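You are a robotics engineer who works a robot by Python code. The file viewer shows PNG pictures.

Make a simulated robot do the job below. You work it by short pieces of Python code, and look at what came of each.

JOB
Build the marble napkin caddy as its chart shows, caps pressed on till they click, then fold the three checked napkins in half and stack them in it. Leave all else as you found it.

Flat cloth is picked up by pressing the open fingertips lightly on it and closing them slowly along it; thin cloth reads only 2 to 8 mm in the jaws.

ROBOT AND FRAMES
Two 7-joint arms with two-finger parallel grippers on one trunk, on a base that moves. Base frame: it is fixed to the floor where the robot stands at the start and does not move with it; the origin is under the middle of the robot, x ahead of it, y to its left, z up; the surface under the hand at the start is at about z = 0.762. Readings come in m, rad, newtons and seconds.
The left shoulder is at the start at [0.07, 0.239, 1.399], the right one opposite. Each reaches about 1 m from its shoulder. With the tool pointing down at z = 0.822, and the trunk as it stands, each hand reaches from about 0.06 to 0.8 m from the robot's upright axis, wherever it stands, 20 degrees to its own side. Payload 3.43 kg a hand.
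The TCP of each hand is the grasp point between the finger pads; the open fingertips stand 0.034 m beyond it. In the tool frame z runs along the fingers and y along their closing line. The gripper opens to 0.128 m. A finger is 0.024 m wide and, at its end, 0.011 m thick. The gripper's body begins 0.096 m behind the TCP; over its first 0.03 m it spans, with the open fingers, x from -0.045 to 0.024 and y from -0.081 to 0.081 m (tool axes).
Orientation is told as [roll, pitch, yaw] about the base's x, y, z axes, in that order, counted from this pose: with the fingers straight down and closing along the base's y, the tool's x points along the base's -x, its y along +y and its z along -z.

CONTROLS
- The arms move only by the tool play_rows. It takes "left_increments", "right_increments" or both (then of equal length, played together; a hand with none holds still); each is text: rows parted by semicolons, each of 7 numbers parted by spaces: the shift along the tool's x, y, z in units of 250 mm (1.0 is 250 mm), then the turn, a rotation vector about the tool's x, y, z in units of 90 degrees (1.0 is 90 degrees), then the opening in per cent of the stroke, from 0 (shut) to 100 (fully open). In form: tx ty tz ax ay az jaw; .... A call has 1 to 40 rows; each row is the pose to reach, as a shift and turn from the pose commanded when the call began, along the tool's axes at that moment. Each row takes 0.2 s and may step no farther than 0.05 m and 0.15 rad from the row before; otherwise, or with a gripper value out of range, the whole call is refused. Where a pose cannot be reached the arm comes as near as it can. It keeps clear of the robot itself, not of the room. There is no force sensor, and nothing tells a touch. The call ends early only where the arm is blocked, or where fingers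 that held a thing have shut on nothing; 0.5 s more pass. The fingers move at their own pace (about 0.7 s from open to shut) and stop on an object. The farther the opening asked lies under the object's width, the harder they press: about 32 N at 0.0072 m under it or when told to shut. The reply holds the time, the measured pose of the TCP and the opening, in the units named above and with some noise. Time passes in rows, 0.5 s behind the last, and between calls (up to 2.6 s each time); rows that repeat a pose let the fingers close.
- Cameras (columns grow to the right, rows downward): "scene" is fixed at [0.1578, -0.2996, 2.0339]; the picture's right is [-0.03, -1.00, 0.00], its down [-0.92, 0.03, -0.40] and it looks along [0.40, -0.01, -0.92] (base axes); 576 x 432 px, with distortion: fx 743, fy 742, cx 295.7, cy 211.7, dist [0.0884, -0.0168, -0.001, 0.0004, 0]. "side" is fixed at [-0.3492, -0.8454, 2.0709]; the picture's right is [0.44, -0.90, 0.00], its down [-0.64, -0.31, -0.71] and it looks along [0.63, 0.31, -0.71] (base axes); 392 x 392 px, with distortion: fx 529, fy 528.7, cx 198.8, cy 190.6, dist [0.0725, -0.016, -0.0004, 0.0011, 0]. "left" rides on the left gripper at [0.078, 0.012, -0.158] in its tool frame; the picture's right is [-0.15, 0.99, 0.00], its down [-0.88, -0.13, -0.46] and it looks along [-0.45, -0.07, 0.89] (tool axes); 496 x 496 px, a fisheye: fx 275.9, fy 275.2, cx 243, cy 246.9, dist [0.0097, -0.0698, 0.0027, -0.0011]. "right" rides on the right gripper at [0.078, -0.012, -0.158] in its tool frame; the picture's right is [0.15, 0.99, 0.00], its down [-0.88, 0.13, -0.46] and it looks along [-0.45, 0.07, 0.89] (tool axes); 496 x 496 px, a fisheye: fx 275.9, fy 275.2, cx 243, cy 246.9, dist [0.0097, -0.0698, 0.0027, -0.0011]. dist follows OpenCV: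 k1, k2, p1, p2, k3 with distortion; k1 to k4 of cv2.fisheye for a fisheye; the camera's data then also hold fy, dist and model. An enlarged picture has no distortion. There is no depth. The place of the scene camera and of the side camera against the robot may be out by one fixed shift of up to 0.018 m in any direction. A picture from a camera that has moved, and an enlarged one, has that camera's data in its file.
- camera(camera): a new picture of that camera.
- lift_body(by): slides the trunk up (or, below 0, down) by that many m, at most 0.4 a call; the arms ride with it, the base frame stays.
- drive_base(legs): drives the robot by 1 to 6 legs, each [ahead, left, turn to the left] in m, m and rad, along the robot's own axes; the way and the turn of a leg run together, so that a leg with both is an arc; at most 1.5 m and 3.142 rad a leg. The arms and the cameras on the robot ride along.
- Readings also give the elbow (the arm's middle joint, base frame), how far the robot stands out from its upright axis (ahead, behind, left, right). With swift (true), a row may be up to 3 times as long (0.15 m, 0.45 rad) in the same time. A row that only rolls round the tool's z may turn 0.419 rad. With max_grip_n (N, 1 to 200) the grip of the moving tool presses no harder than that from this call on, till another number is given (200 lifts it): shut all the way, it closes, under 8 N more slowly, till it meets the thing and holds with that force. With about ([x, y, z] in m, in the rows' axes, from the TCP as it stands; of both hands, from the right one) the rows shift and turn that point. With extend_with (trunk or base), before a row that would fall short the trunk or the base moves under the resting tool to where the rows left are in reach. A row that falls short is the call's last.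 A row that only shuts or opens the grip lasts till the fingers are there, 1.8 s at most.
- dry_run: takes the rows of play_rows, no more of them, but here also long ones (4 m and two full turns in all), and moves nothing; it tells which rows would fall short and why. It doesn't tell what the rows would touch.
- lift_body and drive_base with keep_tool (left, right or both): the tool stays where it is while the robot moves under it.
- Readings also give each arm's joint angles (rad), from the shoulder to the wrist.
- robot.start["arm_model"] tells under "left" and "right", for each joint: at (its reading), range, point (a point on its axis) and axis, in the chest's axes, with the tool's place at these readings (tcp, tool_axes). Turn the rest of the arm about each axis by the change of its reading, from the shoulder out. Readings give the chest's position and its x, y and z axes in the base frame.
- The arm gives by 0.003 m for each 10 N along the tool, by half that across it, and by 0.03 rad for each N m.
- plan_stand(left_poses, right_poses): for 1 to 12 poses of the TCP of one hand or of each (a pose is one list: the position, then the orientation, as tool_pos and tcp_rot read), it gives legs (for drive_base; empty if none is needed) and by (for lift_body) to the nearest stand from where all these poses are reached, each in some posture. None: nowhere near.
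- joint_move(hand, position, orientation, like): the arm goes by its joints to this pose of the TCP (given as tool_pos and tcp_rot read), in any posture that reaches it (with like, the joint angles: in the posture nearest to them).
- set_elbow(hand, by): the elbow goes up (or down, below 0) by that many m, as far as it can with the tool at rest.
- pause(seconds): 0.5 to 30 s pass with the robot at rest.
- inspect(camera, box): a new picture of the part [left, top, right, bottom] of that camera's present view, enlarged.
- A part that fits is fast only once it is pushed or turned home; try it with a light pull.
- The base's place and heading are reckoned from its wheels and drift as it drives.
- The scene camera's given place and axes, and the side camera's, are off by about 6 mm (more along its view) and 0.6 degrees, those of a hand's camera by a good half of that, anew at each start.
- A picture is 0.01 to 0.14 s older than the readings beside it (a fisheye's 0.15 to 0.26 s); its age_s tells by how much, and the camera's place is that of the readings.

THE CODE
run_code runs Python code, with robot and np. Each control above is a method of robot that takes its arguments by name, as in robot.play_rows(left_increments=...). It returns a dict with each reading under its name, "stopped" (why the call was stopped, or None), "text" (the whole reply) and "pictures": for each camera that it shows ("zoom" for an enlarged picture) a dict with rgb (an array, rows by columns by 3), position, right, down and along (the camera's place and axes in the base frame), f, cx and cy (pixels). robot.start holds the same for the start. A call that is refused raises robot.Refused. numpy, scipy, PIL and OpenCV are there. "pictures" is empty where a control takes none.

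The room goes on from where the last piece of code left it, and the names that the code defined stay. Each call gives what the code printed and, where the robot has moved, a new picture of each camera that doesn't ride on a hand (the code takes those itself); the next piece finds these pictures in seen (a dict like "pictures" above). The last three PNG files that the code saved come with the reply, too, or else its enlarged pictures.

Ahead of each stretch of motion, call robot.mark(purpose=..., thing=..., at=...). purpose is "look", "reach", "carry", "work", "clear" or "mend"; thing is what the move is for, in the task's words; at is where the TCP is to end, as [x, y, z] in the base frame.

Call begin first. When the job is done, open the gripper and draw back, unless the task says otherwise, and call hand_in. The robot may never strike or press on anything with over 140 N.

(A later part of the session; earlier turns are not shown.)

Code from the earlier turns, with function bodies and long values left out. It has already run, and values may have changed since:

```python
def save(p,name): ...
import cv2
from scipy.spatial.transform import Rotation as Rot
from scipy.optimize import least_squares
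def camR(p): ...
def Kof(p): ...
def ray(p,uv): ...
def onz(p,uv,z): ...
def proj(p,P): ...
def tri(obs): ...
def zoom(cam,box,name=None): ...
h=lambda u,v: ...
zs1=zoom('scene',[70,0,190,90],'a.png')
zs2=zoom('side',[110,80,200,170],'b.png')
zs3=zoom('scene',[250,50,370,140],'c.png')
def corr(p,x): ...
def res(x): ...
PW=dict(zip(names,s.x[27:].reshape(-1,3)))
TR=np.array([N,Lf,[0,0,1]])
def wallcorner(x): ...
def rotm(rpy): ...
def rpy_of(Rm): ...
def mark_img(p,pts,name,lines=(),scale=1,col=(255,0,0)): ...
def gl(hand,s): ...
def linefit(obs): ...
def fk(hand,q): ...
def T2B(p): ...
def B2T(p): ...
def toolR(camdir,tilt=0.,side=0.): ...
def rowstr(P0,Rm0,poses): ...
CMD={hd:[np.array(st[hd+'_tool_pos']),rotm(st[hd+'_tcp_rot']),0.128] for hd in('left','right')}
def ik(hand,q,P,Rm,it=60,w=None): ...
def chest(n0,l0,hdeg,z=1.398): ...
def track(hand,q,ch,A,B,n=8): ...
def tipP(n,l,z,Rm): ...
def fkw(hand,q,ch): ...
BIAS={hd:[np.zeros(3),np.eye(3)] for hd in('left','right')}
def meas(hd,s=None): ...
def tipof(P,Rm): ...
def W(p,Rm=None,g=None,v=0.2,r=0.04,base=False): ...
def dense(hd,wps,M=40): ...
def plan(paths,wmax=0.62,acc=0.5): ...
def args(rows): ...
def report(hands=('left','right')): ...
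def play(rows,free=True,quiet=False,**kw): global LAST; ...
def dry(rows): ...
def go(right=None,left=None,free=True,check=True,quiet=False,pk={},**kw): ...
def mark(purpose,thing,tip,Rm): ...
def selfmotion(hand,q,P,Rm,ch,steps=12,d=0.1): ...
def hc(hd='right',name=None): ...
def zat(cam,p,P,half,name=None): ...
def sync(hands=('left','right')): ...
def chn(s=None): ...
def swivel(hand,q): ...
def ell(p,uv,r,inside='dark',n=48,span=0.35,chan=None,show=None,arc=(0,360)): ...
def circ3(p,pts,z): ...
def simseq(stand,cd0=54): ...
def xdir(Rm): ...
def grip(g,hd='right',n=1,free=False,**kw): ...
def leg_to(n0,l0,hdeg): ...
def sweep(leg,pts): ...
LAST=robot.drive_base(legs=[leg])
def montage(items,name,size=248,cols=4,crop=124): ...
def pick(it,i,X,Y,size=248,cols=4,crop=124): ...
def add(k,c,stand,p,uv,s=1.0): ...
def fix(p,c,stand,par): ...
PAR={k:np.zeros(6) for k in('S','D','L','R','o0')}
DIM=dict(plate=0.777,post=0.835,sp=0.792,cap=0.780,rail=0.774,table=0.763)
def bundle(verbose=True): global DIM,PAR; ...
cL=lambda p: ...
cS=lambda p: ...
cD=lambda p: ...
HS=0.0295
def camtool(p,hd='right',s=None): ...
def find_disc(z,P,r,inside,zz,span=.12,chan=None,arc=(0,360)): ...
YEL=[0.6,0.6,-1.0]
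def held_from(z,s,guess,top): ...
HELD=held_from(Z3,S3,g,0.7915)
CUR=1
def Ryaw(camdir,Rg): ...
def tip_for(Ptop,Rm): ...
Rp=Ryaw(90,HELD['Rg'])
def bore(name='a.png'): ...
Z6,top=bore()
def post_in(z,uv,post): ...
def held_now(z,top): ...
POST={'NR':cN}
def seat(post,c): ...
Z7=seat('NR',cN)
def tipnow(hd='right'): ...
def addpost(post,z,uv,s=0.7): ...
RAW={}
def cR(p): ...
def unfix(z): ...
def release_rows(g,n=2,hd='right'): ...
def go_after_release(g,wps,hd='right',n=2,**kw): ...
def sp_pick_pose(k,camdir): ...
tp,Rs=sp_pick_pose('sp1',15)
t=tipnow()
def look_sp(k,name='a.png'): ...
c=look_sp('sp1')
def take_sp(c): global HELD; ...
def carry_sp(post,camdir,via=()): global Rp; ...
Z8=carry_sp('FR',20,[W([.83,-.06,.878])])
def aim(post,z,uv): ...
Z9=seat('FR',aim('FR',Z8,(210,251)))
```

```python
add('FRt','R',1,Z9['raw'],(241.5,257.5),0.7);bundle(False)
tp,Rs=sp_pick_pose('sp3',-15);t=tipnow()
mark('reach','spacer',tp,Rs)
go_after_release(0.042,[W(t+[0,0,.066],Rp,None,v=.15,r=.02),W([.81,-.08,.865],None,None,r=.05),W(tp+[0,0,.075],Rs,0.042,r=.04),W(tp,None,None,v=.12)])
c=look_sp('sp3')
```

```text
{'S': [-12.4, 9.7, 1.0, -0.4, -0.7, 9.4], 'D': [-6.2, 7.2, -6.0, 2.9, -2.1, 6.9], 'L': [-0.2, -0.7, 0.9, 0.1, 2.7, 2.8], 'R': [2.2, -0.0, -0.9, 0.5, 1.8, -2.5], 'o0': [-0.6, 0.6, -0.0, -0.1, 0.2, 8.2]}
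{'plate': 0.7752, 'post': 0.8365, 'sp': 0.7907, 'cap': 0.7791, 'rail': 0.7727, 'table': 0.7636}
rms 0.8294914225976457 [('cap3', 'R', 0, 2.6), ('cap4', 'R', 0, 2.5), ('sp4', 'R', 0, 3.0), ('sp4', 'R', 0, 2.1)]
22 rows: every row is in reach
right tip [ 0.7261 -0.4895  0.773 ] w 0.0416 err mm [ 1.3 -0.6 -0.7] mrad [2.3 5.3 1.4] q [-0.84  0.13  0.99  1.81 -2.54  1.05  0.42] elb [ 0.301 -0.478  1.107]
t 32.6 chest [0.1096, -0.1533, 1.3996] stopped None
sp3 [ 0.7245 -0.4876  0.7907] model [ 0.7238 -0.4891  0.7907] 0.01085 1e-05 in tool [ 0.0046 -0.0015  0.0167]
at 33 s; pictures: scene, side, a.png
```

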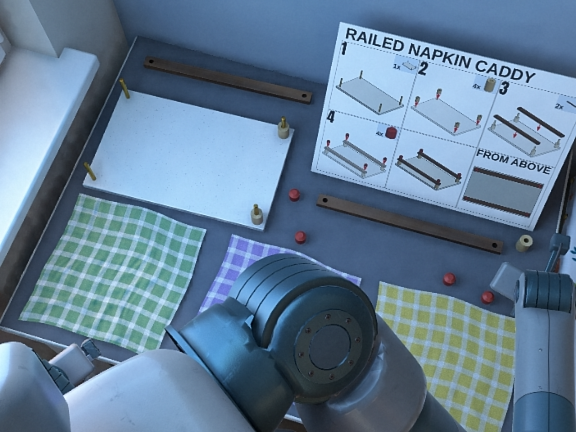

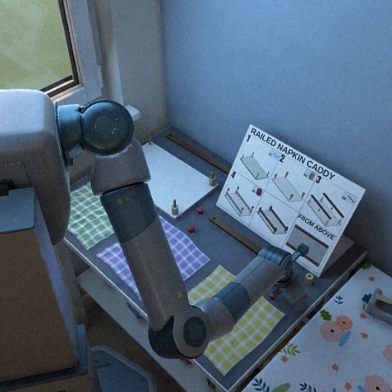

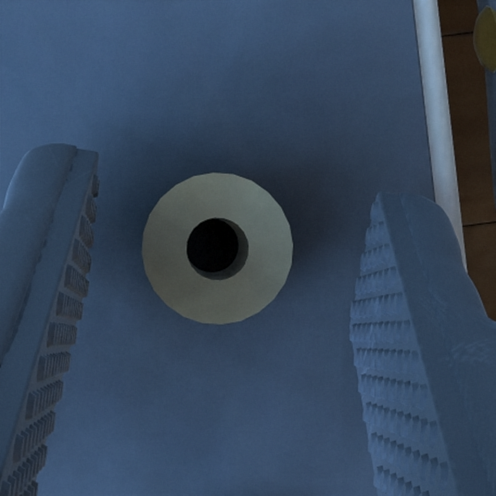

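```python
take_sp(c)
Z10=carry_sp('NL',90)
```

```text
right tip [ 0.7267 -0.489   0.7729] w 0.0208 err mm [ 1.  -0.8 -0.9] mrad [ 5.  -2.7  2.3] q [-0.84  0.13  0.99  1.81 -2.54  1.04  0.42] elb [ 0.3   -0.477  1.106]
t 33.8 chest [0.1094, -0.1533, 1.3996] stopped None
held [ 0.7242 -0.4892  0.7907] 0.01106 2e-05 in tool [0.0045 0.0007 0.0166]
26 rows: every row is in reach
right tip [0.6992 0.319  0.8565] w 0.0208 err mm [ 1.3 -0.2 -0.4] mrad [-4.   0.1 -3.2] q [ 0.39  0.36 -0.31  1.62 -2.59  1.52 -0.22] elb [ 0.607 -0.099  1.036]
t 39.5 chest [0.1118, -0.1508, 1.3992] stopped None
axis [0.7001 0.3169 0.8744] top px [228.8583 255.6726] bottom px [219.4453 250.0375] post px [214.7276 252.0357]
at 39 s; pictures: scene, side, b.png, a.png
```

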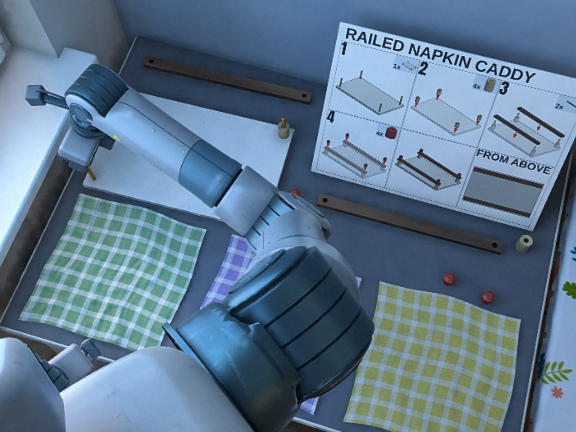

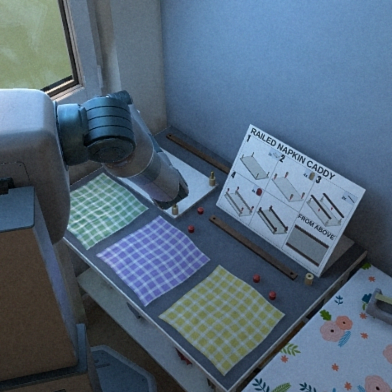

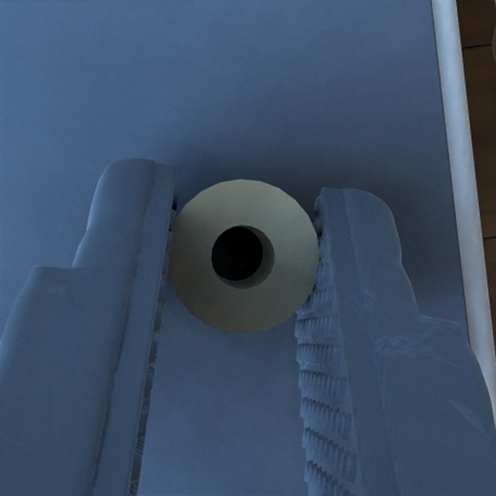

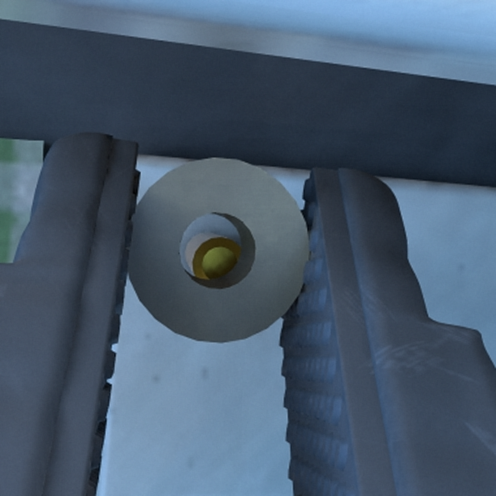

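```python
def reheld(z,uv):
    P,Rm=meas('right');top=P+Rm@HELD['top'];g=onz(z,uv,top[2])
    c,rad,e=find_disc(z,g,0.011,'bright',top[2],chan=YEL,span=.06);print('held px',proj(z,c),rad,e,'shift',B2T(c-top))
    if np.linalg.norm(proj(z,c)-uv)>4:c=g;print('using pick')
    HELD['top']=Rm.T@(c-P);print('bottom px',proj(z,c-[0,0,HS]))
reheld(Z10,(218.5,250))
c=aim('NL',Z10,(219,263))
t0=tip_for(np.r_[c[:2],DIM['post']+HS+0.004],Rp)
go(right=[W(t0,Rp,None,v=.03)]);Z11,top=bore();print(proj(Z11,top),proj(Z11,top-[0,0,HS]),proj(Z11,c))
```

```text
held px [217.4377 249.9177] 0.011011271779398736 8.442729349124583e-05 shift [-0.0015  0.0005  0.    ]
bottom px [209.5434 245.0473]
post [0.7006 0.3149 0.8365] model [0.6998 0.3164 0.8365]
2 rows: every row is in reach
right tip [0.7014 0.3169 0.8518] w 0.0208 err mm [ 1.4 -0.  -0.7] mrad [-2.  -1.7 -0.5] q [ 0.38  0.36 -0.31  1.62 -2.58  1.49 -0.24] elb [ 0.607 -0.104  1.035]
t 40.2 chest [0.1118, -0.1508, 1.3992] stopped None
[228.9582 251.6463] [219.8596 248.6971] [217.9962 249.4925]
at 40 s; pictures: scene, side, a.png
```

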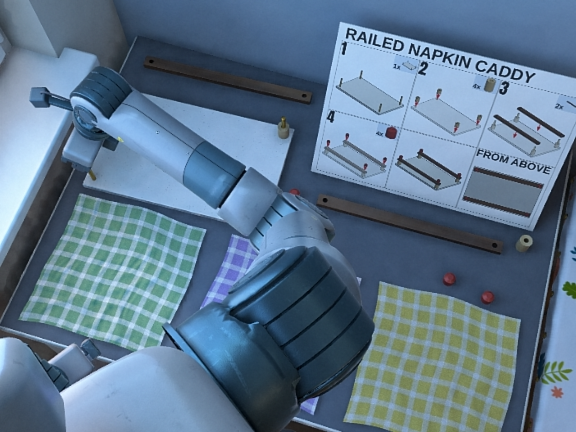

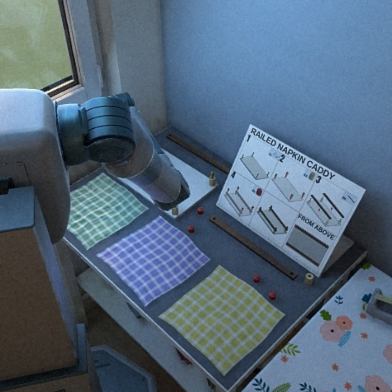

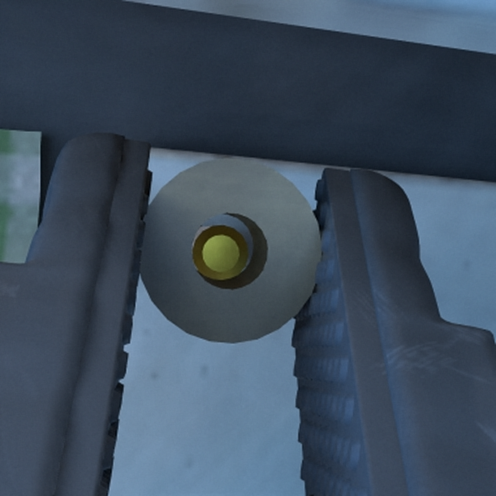

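```python
reheld(Z11,(230,250.5))
Z12=seat('NL',aim('NL',Z11,(220.5,253.5)))
Hn=hc('right','b.png')
```

```text
held px [229.615  250.6478] 0.011025270868293986 7.917107254042013e-05 shift [0.0001 0.0001 0.    ]
bottom px [220.4284 247.8318]
post [0.7011 0.3144 0.8365] model [0.6998 0.3164 0.8365]
8 rows: every row is in reach
right tip [0.7015 0.3164 0.7876] w 0.0208 err mm [ 1.2  0.2 -0.5] mrad [ 2.  -3.6  2.1] q [ 0.34  0.34 -0.32  1.47 -2.61  1.33 -0.3 ] elb [ 0.591 -0.107  1.026]
t 42.3 chest [0.1116, -0.1503, 1.3992] stopped None
top now [0.7009 0.3146 0.8055] [229.5489 255.9732]
at 42 s; pictures: scene, side, a.png, b.png
```

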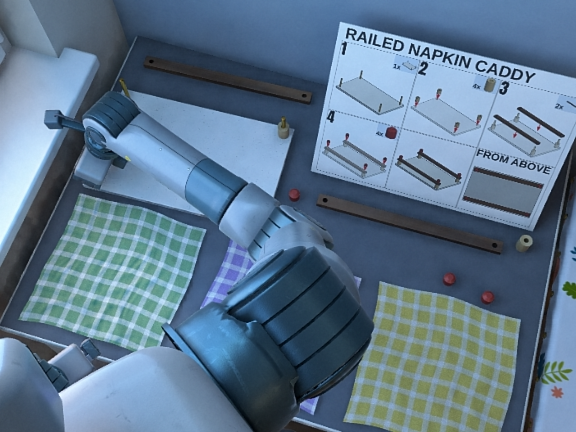

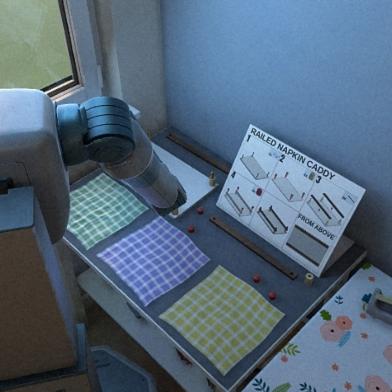

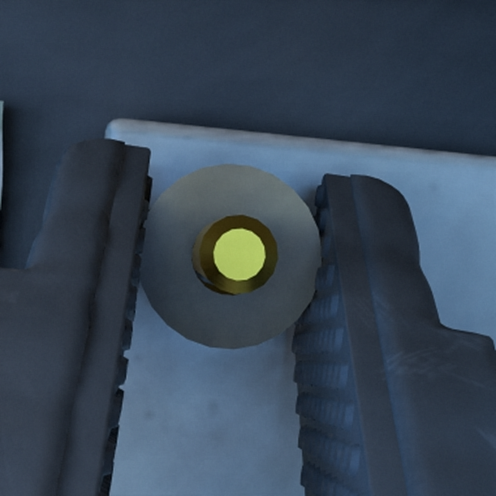

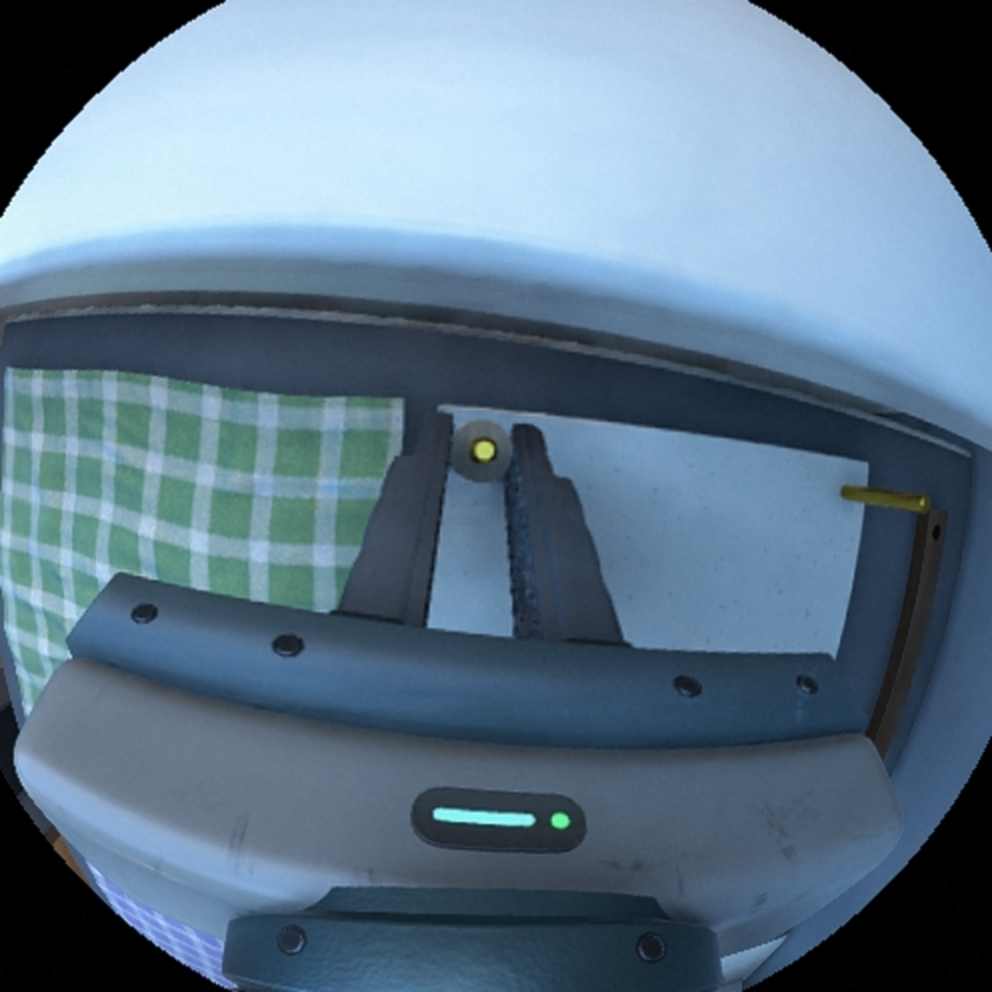

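```python
add('NLt','R',1,Z12['raw'],(239.5,254.5),0.7)
Zq=cR(zat('right',Hn,PW['FLt']*0.5+PW['r1a']*.5,42,'a.png'))
print(proj(Zq,[PW['FLt'],PW['FLb'],PW['r1a'],PW['tabFL']]))
zz=cS(zoom('scene',[470,205,566,277],'b.png'))
z2_=cS(zoom('scene',[230,180,326,252],'c.png'))
```

```text
[[226.0886 214.2134]
 [ 40.8447 196.3413]
 [257.1612 258.5152]
 [387.5888 142.1197]]
at 42 s; pictures: a.png, b.png, c.png
```

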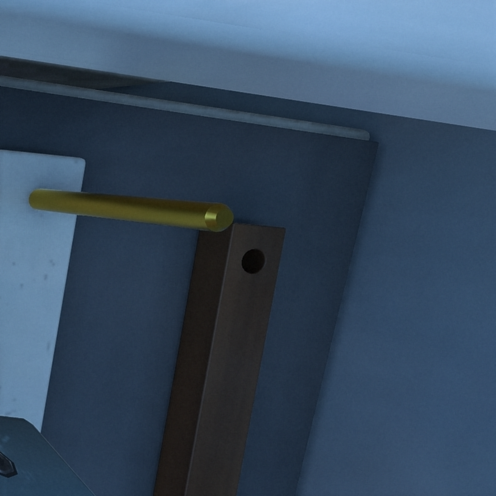

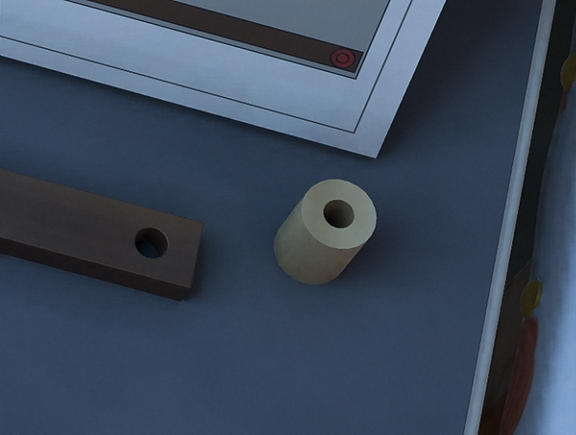

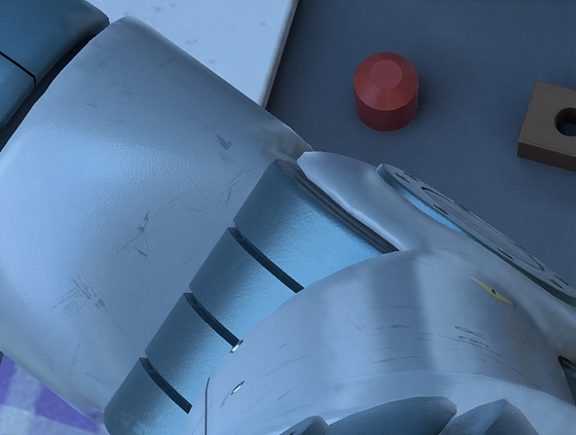

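```python
add('FLt','R',1,Zq['raw'],(224,216.5),1);add('r1a','R',1,Zq['raw'],(253,261),1);add('tabFL','R',1,Zq['raw'],(378,142),1.5);add('FLb','R',1,Zq['raw'],(38,200),2)
bundle()
print('rail end',B2T(onz(zz,[(203,222),(190,287)],DIM['rail'])),'chart',B2T(onz(zz,[(376,157),(0,58)],.767)),'tabFL',B2T(PW['tabFL']))
print('rail1 end',B2T(onz(cR(Zq['raw']),[(233,223),(285,228)],DIM['rail'])))
tp,Rs=sp_pick_pose('sp2',-22);t=tipnow()
mark('reach','spacer',tp,Rs)
go_after_release(0.040,[W(t+[0,-.008,.07],Rp,None,v=.15,r=.02),W([.73,0,.885],None,None,r=.1),W(tp+[-.005,0,.085],Rs,0.034,r=.04),W(tp+[0,0,.03],None,None,v=.12,r=.01),W(tp,None,None,v=.08)])
c=look_sp('sp2')
```

```text
{'S': [-7.6, 9.6, -1.2, -0.4, 1.7, 9.6], 'D': [-0.7, 8.9, -7.8, 2.8, -0.4, 7.0], 'L': [-0.6, -0.4, 0.7, -0.2, 2.4, 2.7], 'R': [2.0, -0.1, -0.8, -0.4, 2.3, -1.9], 'o0': [0.0, 0.4, -0.0, 0.0, 0.3, 9.1]}
{'plate': 0.7752, 'post': 0.8364, 'sp': 0.7912, 'cap': 0.7794, 'rail': 0.7728, 'table': 0.7639}
rms 0.9098483401692959 [('cap3', 'R', 0, 2.4), ('cap4', 'R', 0, 2.4), ('purNR', 'R', 0, 2.2), ('sp4', 'R', 0, 3.1), ('NLt', 'R', 1, 2.8)]
FLt [0.8838 0.3234 0.8365]
FRt [0.8984 0.0079 0.8363]
NLt [0.7004 0.315  0.8365]
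NRt [ 0.7147 -0.0005  0.8365]
cap1 [ 0.7851 -0.0494  0.7795]
cap2 [ 0.7078 -0.0855  0.7794]
cap3 [ 0.7107 -0.3607  0.7793]
cap4 [ 0.6983 -0.4313  0.7793]
r1a [0.9765 0.3118 0.7728]
r1b [ 0.9938 -0.0035  0.7728]
r2a [ 0.7897 -0.1076  0.7729]
r2b [ 0.7964 -0.4235  0.7728]
sill [0.8673 0.3426 0.9255]
sp1 [ 0.7369 -0.2527  0.7912]
sp2 [ 0.8141 -0.4715  0.7913]
sp3 [ 0.7243 -0.4876  0.7911]
sp4 [ 0.4774 -0.2213  0.7913]
rail end [[ 0.8075 -0.4385  0.7728]
 [ 0.7859 -0.4389  0.7728]] chart [[ 0.8468 -0.4852  0.767 ]
 [ 0.8444 -0.3697  0.767 ]] tabFL [1.0326 0.366  0.7616]
rail1 end [[0.9643 0.3251 0.7728]
 [0.9858 0.3261 0.7728]]
30 rows: every row is in reach
right tip [ 0.8166 -0.4736  0.7731] w 0.0337 err mm [ 1.3 -1.  -0.6] mrad [-4.   3.3 -0. ] q [-0.64  0.26  1.03  1.69 -2.66  1.2   0.52] elb [ 0.386 -0.447  1.064]
t 49.2 chest [0.11, -0.1533, 1.3988] stopped None
sp2 [ 0.8142 -0.4716  0.7912] model [ 0.8141 -0.4715  0.7913] 0.01101 2e-05 in tool [ 0.004  -0.0009  0.0161]
at 49 s; pictures: scene, side, a.png
```

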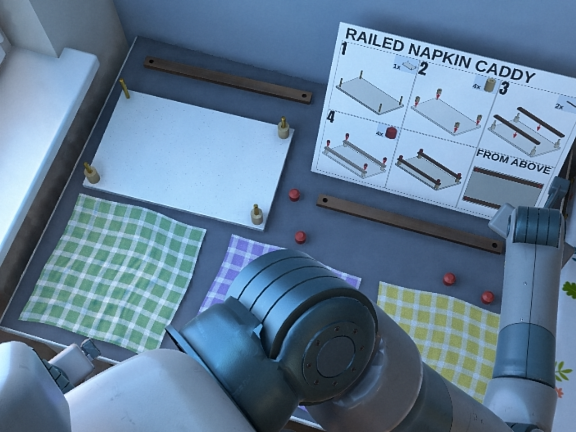

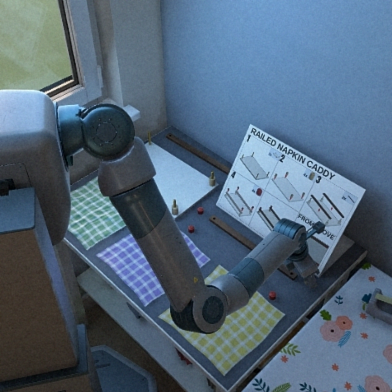

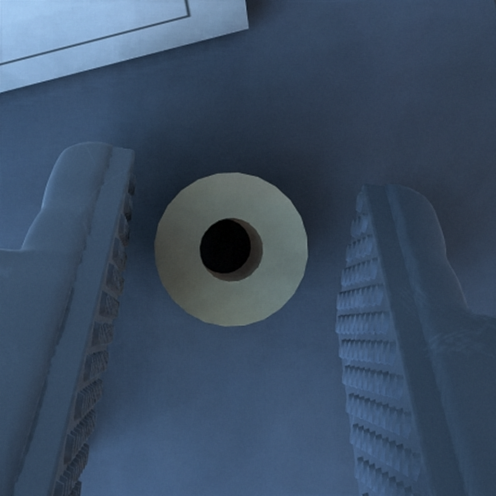

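```python
take_sp(c)
Rp=Ryaw(90,HELD['Rg']);tp=tip_for(PW['FLt']+[0,0,HS+0.006],Rp);t=tipnow();mark('carry','spacer',tp-[0,0,.066],Rp)
go(right=[W(t+[-.005,0,.10],BIAS['right'][1]@CMD['right'][1],None,r=.06),W([.81,-.05,.88],r=.1),W(tp+[0,-.012,.018],Rp,None,r=.015),W(tp,None,None,v=.06)])
Z13,top=bore();print('axis',B2T(top),'top px',proj(Z13,top),'bottom px',proj(Z13,top-[0,0,HS]),'post px',proj(Z13,PW['FLt']))
```

```text
right tip [ 0.8163 -0.4731  0.7729] w 0.0208 err mm [ 1.1 -0.7 -0.8] mrad [-4.   3.3 -0. ] q [-0.64  0.26  1.03  1.69 -2.66  1.2   0.52] elb [ 0.386 -0.446  1.063]
t 50.1 chest [0.11, -0.1533, 1.3987] stopped None
held [ 0.814  -0.4728  0.7912] 0.011 2e-05 in tool [0.0047 0.0007 0.0162]
26 rows: every row is in reach
right tip [0.8832 0.3266 0.8539] w 0.0208 err mm [ 1.1  0.  -0.6] mrad [ 0.1 -2.2 -0.8] q [ 0.65  0.46 -0.29  1.06 -2.4   1.31 -0.58] elb [ 0.685 -0.055  1.111]
t 55.9 chest [0.1126, -0.1507, 1.3994] stopped None
axis [0.8838 0.3242 0.8722] top px [229.143  250.9597] bottom px [215.1782 246.5571] post px [211.789  251.1065]
at 56 s; pictures: scene, side, b.png, a.png
```

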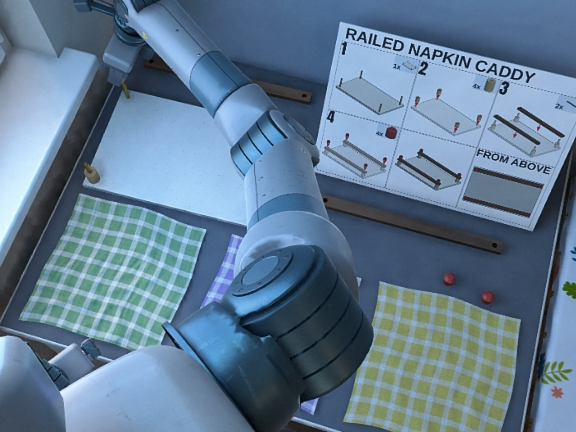

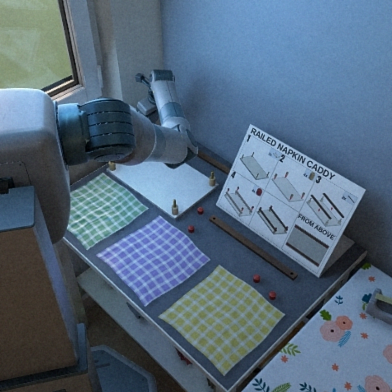

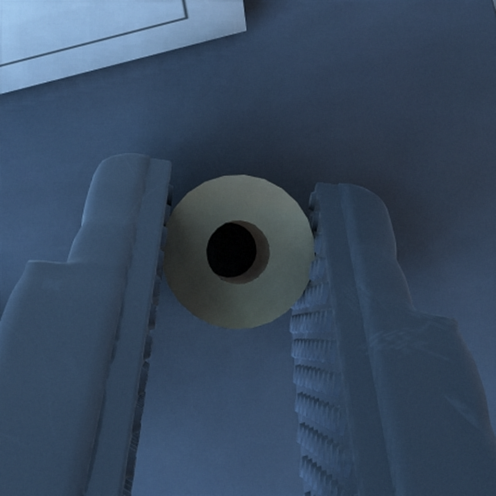

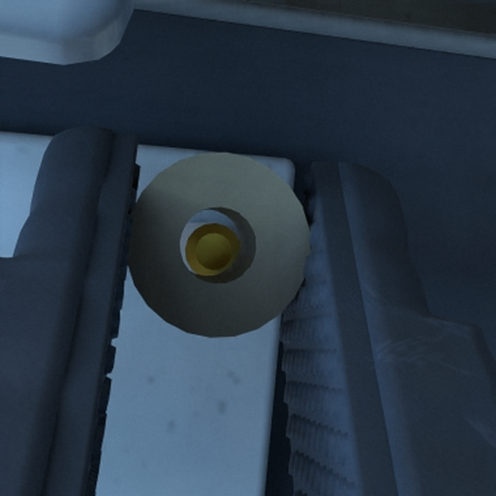

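```python
reheld(Z13,(218,245))
Z14=seat('FL',aim('FL',Z13,(213,249)))
Hn=hc('right','b.png')
```

```text
held px [218.4103 244.7056] 0.010971028444521337 4.246240682858997e-05 shift [-0.0014  0.0006  0.    ]
bottom px [205.8704 241.1359]
post [0.8839 0.3238 0.8364] model [0.8838 0.3234 0.8365]
8 rows: every row is in reach
right tip [0.8854 0.3252 0.7866] w 0.0208 err mm [ 2.1 -0.3 -0.9] mrad [ 0.1  3.4 -0.2] q [ 0.68  0.42 -0.31  0.82 -2.38  1.14 -0.7 ] elb [ 0.675 -0.035  1.11 ]
t 57.9 chest [0.1126, -0.1506, 1.3994] stopped None
top now [0.8848 0.3235 0.8049] [229.3912 250.153 ]
at 58 s; pictures: scene, side, a.png, b.png
```

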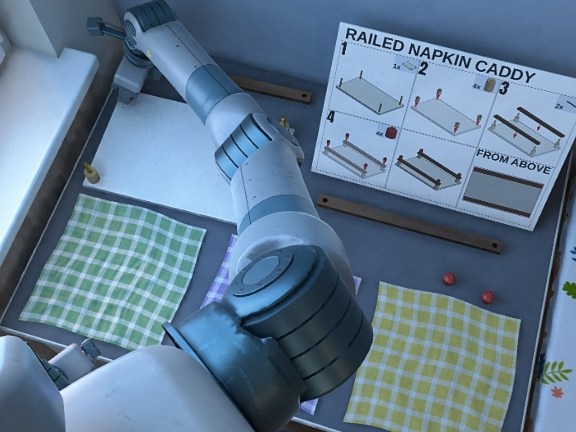

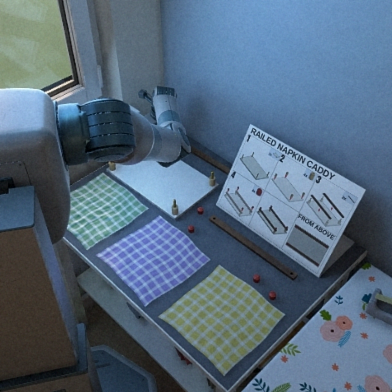

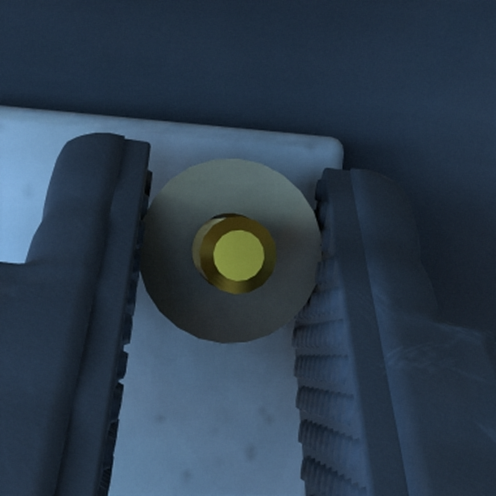

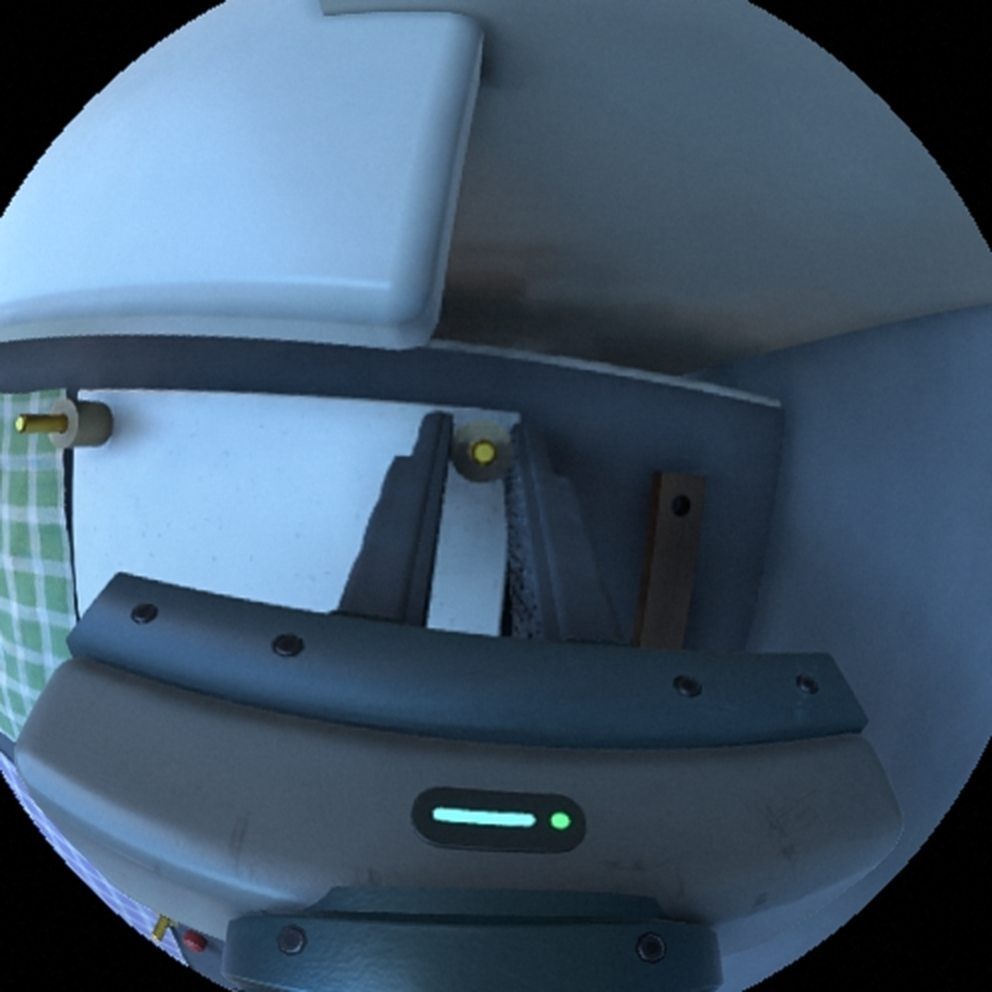

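```python
add('FLt','R',1,Z14['raw'],(239,255),0.7)
Zr=cR(zoom('right',[310,180,410,280],'a.png'))
Zn=cR(zoom('right',[0,170,84,254],'b.png'))
print(proj(Zr,[PW['r1a'],PW['tabFL']]),proj(Zn,PW['NLt']))
Hc=cR(Hn)
def wallcorner(x):
    r=[]
    for p,uvs in((cS(zs1),[(205,0),(283,235)]),(cD(zs2),[(236,0),(248,200)]),(Hc,[h(985,306),h(800,350)])):
        for uv in uvs:
            d=ray(p,uv)[0][:2];d/=np.linalg.norm(d);v=x-p['position'][:2];r.append(d[0]*v[1]-d[1]*v[0])
    return r
w=least_squares(wallcorner,[1.1,0]);print('corner',TR@np.r_[w.x,0],w.fun)
print('backedge',B2T(onz(cS(zs3),[(0,71),(370,167)],0.762)))
```

```text
[[134.2639 352.9289]
 [392.8929 143.1078]] [103.7677 259.5763]
corner [1.0357 0.399  0.    ] [-0.0004 -0.0014  0.0002  0.0008 -0.0007  0.0016]
backedge [[ 1.0369  0.1248  0.762 ]
 [ 1.0385 -0.0378  0.762 ]]
at 58 s; pictures: a.png, b.png
```

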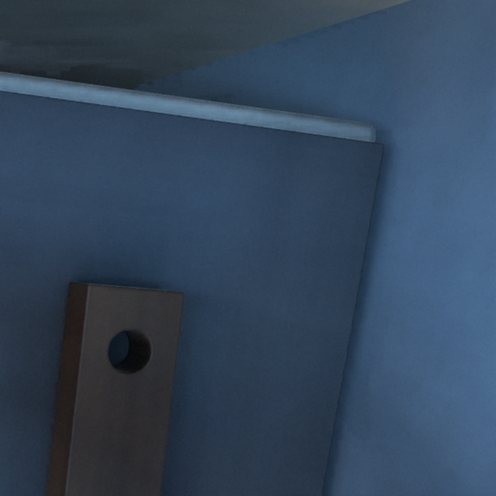

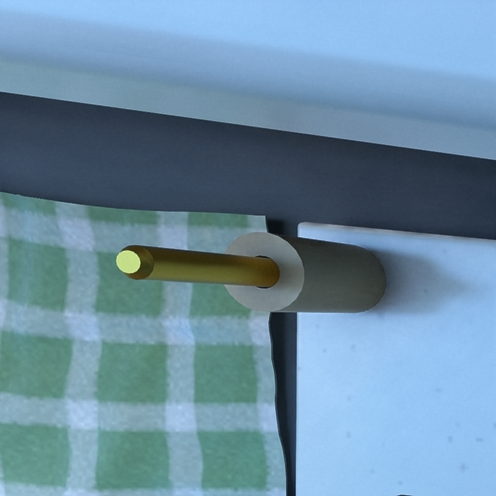

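```python
add('NLt','R',1,Zn['raw'],(128,262),1);add('r1a','R',1,Zr['raw'],(129.5,352),1);add('tabFL','R',1,Zr['raw'],(384,144),1.5)
bundle()
Zn=cR(Zn['raw']);Zr=cR(Zr['raw']);print(Zn['f'],proj(Zn,PW['NLt']))
def zon(z,uv,P):
    d=ray(z,uv)[0];o=z['position'];t=((P-o)[:2]@d[:2])/(d[:2]@d[:2]);return (o+t*d)[2]
print('post top',zon(Zn,(128,262),PW['NLt']),'spacer top',zon(Zn,(264,272),PW['NLt']),'spacer bottom',zon(Zn,(352,279),PW['NLt']))
e=onz(Zr,[(88,283),(183,293)],DIM['rail']);print('rail',B2T(e),np.linalg.norm(e[0]-e[1]),'bottom',zon(Zr,(69,282),e[0]))
c,rad,er=find_disc(Zr,onz(Zr,(129.5,352),DIM['rail']),0.005,'dark',DIM['rail'],span=.2);print('hole',B2T(c),rad,er)
for k in('NL','NR','FR','FL'):print(k,B2T(POST[k]))
print(np.linalg.norm(POST['FL']-POST['FR']),np.linalg.norm(POST['NL']-POST['NR']),np.linalg.norm(PW['r1a']-PW['r1b']))
```

```text
{'S': [-4.8, 8.4, 0.3, 0.5, 4.2, 9.9], 'D': [1.0, 7.6, -7.5, 3.3, 0.6, 7.5], 'L': [-0.5, -0.3, 0.6, -0.3, 2.0, 2.8], 'R': [2.2, -0.3, -1.0, -1.1, 1.4, -1.5], 'o0': [-0.1, 0.2, -0.0, 0.2, 0.4, 9.8]}
{'plate': 0.7747, 'post': 0.8357, 'sp': 0.7912, 'cap': 0.7793, 'rail': 0.773, 'table': 0.7641}
rms 1.1158307823560343 [('cap3', 'R', 0, 2.3), ('cap4', 'R', 0, 2.4), ('purNR', 'R', 0, 2.2), ('NLb', 'S', 0, 2.1), ('sp4', 'R', 0, 3.1), ('NLt', 'R', 1, 2.9), ('NLt', 'R', 1, 6.4)]
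FLt [0.8841 0.3236 0.8358]
FRt [0.8985 0.0079 0.8356]
NLt [0.7006 0.3151 0.8355]
NRt [ 0.7148 -0.0004  0.8358]
cap1 [ 0.7849 -0.0494  0.7794]
cap2 [ 0.7078 -0.0855  0.7793]
cap3 [ 0.7107 -0.3608  0.7793]
cap4 [ 0.6984 -0.4315  0.7793]
r1a [0.9757 0.3117 0.773 ]
r1b [ 0.9932 -0.0036  0.773 ]
r2a [ 0.7895 -0.1077  0.773 ]
r2b [ 0.7963 -0.4236  0.773 ]
sill [0.8675 0.3427 0.9251]
sp1 [ 0.737  -0.2527  0.7911]
sp2 [ 0.8143 -0.4716  0.7912]
sp3 [ 0.7244 -0.4877  0.7911]
sp4 [ 0.4774 -0.2214  0.7912]
659.1 [111.3042 260.4209]
post top 0.8322393716482919 spacer top 0.7992065457747417 spacer bottom 0.7689533222951073
rail [[0.9638 0.3254 0.773 ]
 [0.9848 0.326  0.773 ]] 0.021078932640735258 bottom 0.7620272246852707
hole [0.9752 0.312  0.773 ] 0.004770811072559629 3.894986702072684e-05
NL [0.7011 0.3144 0.8365]
NR [ 0.714  -0.0006  0.8363]
FR [0.8987 0.0079 0.8363]
FL [0.8839 0.3238 0.8364]
0.31617302698484345 0.3152200933823055 0.31582499589548346
at 58 s; pictures: none, as the robot has not moved
```

```python
P,Rm=meas('right');Hc=cR(Hn);o=Rm.T@(Hc['position']-P)
for uv in((118,573),(68,640),(832,655),(868,722),(66,660),(16,750),(862,738),(902,825)):
    d=Rm.T@ray(Hc,h(*uv))[0];print(uv,o+d*(0.024-o[0])/d[0])
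mid=(PW['r1a']+PW['r1b'])/2;v=B2T(PW['r1a']-PW['r1b']);cd=np.degrees(np.arctan2(v[1],v[0]));print(B2T(mid),cd)
Rr=toolR(cd,0,-10);tp=B2T(mid)*[1,1,0]+[0,0,.7672]
Pt=T2B(tp)-0.034*Rr[:,2]
print(B2T(Pt+np.array([[x,y,z] for x in(-.024,.024) for y in(.066,) for z in(-.096,-.15)])@Rr.T))
print(B2T(Pt+np.array([[0,-.027,.034],[0,.016,.034]])@Rr.T))
```

```text
(118, 573) [ 0.024  -0.063  -0.0987]
(68, 640) [ 0.024  -0.0628 -0.1164]
(832, 655) [ 0.024   0.0618 -0.0991]
(868, 722) [ 0.024   0.0611 -0.1168]
(66, 660) [ 0.024  -0.0608 -0.1202]
(16, 750) [ 0.024  -0.0609 -0.1395]
(862, 738) [ 0.024   0.0577 -0.1201]
(902, 825) [ 0.024   0.0585 -0.1405]
[0.9844 0.154  0.773 ] 93.17435556663261
[[1.0281 0.1324 0.9067]
 [1.0187 0.1319 0.9599]
 [1.0254 0.1804 0.9067]
 [1.0161 0.1798 0.9599]]
[[0.9579 0.1526 0.7625]
 [1.0001 0.1549 0.77  ]]
at 58 s; pictures: none, as the robot has not moved
```

```python
Rr=toolR(cd,0,-9);tp=B2T(mid)*[1,1,0]+[-.0008,0,.7668];t=tipnow()
mark('reach','rail',tp,Rr)
go_after_release(0.040,[W(t+[0,-.008,.066],Rp,None,v=.15,r=.02),W(tp+[-.012,0,.06],Rr,0.033,r=.03),W(tp+[0,0,.022],None,None,v=.1,r=.008),W(tp,None,None,v=.05)])
Hr=hc('right','a.png');Sr=dict(LAST)
Zh=cR(zat('right',Hr,PW['r1a'],42,'b.png'));print(proj(Zh,PW['r1a']))
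Zg=cR(zoom('right',[170,150,310,290],'c.png'))
```

```text
15 rows: every row is in reach
right tip [0.9837 0.1535 0.7662] w 0.0337 err mm [ 1.2 -0.6 -1.2] mrad [ 1.9 -0.  -0.8] q [ 0.67  0.59 -0.48  0.78 -2.5   1.24 -0.72] elb [ 0.715 -0.086  1.133]
t 61.7 chest [0.1126, -0.1512, 1.3997] stopped None
[216.9157 190.6417]
at 62 s; pictures: scene, side, a.png, b.png, c.png
```

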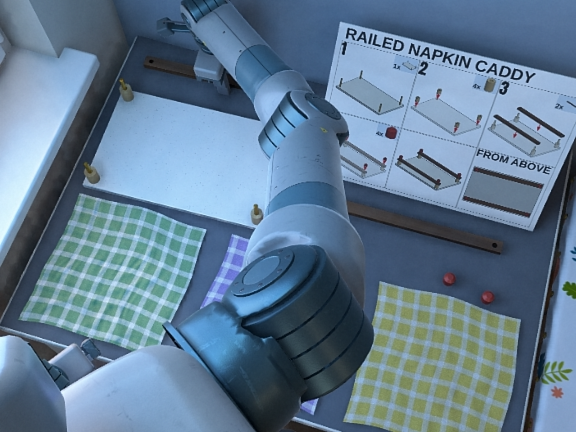

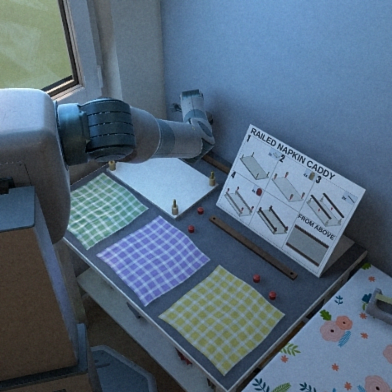

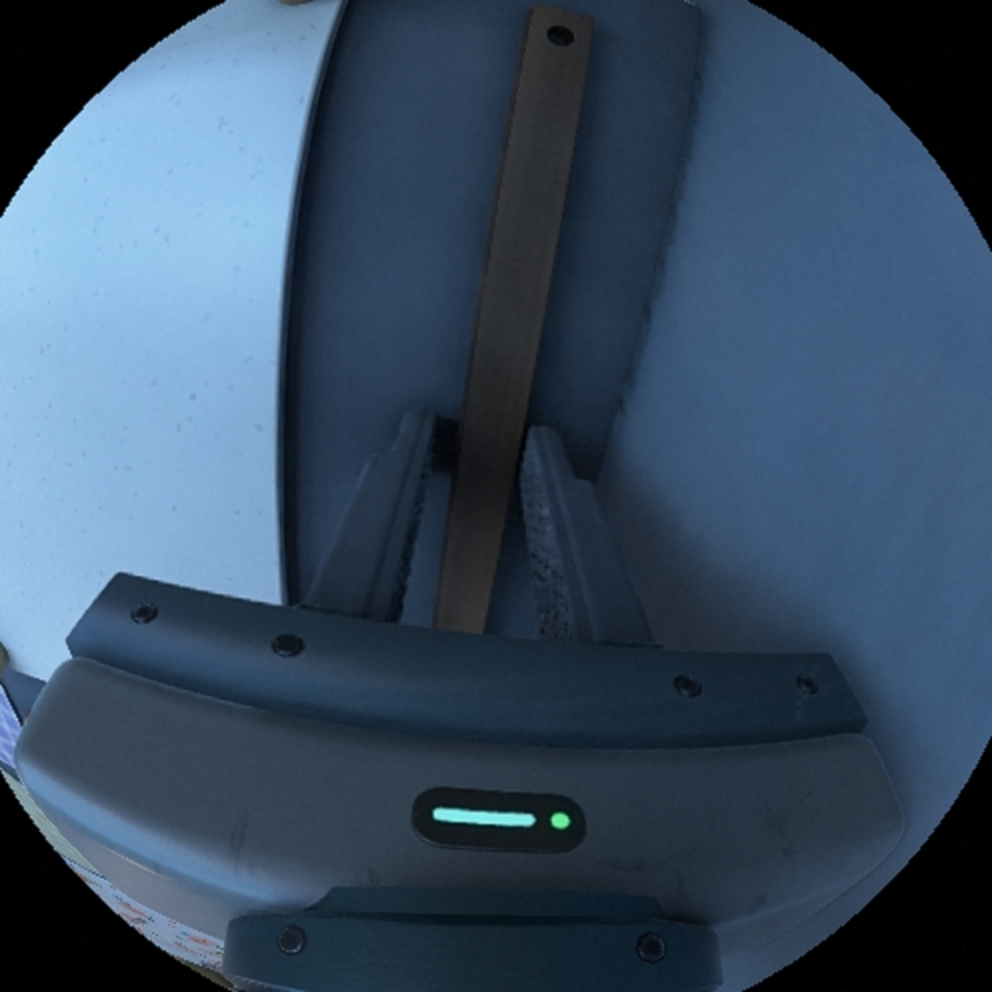

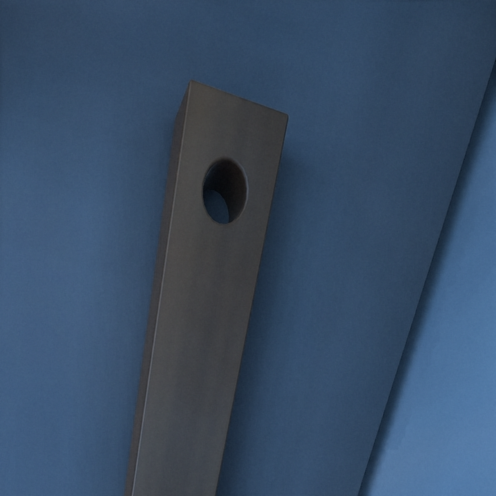

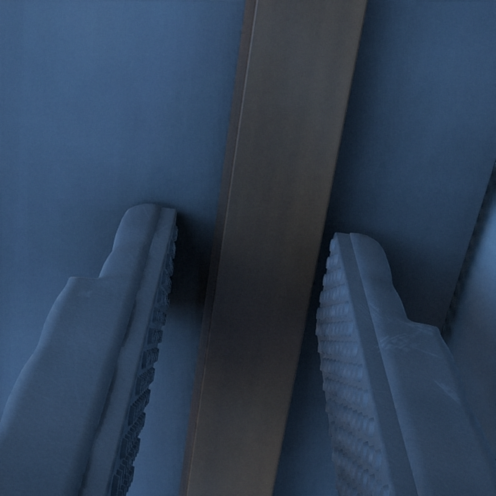

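```python
def edge_pts(z,A,B,inward,chan=(1,0,-1),w=0.004,n=40):
    g=cv2.GaussianBlur(z['rgb'].astype(np.float32)@np.array(chan,np.float32),(0,0),1.2);out=[];Hh,Ww=g.shape
    for s in np.linspace(0,1,n):
        P=A+(B-A)*s+np.outer(np.linspace(-w,w,81),inward);xy=proj(z,P).astype(np.float32)
        if xy.min()<2 or xy[:,0].max()>Ww-3 or xy[:,1].max()>Hh-3:continue
        v=cv2.remap(g,xy[:,:1].copy(),xy[:,1:].copy(),cv2.INTER_LINEAR).ravel();d=np.gradient(cv2.GaussianBlur(v[:,None],(0,0),2).ravel());k=np.argmax(d[3:-3])+3
        out.append(xy[k])
    return np.array(out)
def fitline(X):
    T=B2T(X);s=least_squares(lambda p:T[:,0]-p[0]-p[1]*(T[:,1]-T[:,1].mean()),[T[:,0].mean(),0],loss='cauchy',f_scale=.0002)
    return s.x[0],T[:,1].mean(),90-np.degrees(np.arctan(s.x[1])),np.median(np.abs(s.fun))
def rail_edge(zs,Pa,u,side=1,ranges=((-.16,-.01),),hw=.0108):
    "Pa left hole top; u unit along rail toward left"
    nrm=np.cross(u,[0,0,1.]);X=[]
    for z in zs:
        for a,b in ranges:
            uv=edge_pts(z,Pa+u*a+nrm*hw*side,Pa+u*b+nrm*hw*side,-nrm*side)
            if len(uv):X.append(onz(z,uv,Pa[2]).reshape(-1,3))
    return fitline(np.vstack(X))
c,rad,er=find_disc(Zh,onz(Zh,(225,190),DIM['rail']),0.0048,'dark',DIM['rail'],span=.2);print('hole',B2T(c),rad,er,proj(Zh,c),'pick',B2T(onz(Zh,(225,190),DIM['rail'])))
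u=(PW['r1a']-PW['r1b']);u/=np.linalg.norm(u)
Zm=cR(zoom('right',[200,40,330,170]))
print('far edge',rail_edge([Zh,Zm,Zg],c,u,1,((-.225,-.175),(-.14,.01))))
hole0=c
P,Rc=CMD['right'][:2];P2=P+[0,0,-.0004]
play({'right':[(P2,Rc,0.024),(P2,Rc,0.01),(P2,Rc,0.01)]},free=False)
t=tipnow();mark('carry','rail',[.891,.166,.81],toolR(92.6,0))
go(right=[W(t+[-.008,0,.045],None,None,v=.1)])
Hr2=hc('right','a.png');Zh2=cR(zoom('right',[238,0,322,84],'b.png'));Zg2=cR(zoom('right',[170,150,310,290],'c.png'))
```

```text
hole [0.9773 0.3119 0.773 ] 0.004815050481514923 0.0001377081087408365 [224.0342 192.1832] pick [0.9774 0.3123 0.773 ]
far edge (np.float64(0.9942512853277355), np.float64(0.19974309100889648), np.float64(93.0559489613761), np.float64(3.876168082292083e-05))
right tip [0.9844 0.1536 0.7667] w 0.0215 err mm [ 1.9 -0.5 -0.3] mrad [ 1.9  1.  -0.8] q [ 0.68  0.59 -0.48  0.76 -2.5   1.24 -0.72] elb [ 0.716 -0.085  1.134]
t 62.9 chest [0.1123, -0.1512, 1.3997] stopped None
4 rows: every row is in reach
right tip [0.9758 0.1533 0.811 ] w 0.0211 err mm [ 1.5 -0.8 -1. ] mrad [ 1.8  3.  -0.8] q [ 0.64  0.65 -0.48  0.98 -2.48  1.38 -0.63] elb [ 0.725 -0.113  1.137]
t 64.2 chest [0.1128, -0.1513, 1.3997] stopped None
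at 64 s; pictures: scene, side, a.png, b.png, c.png
```

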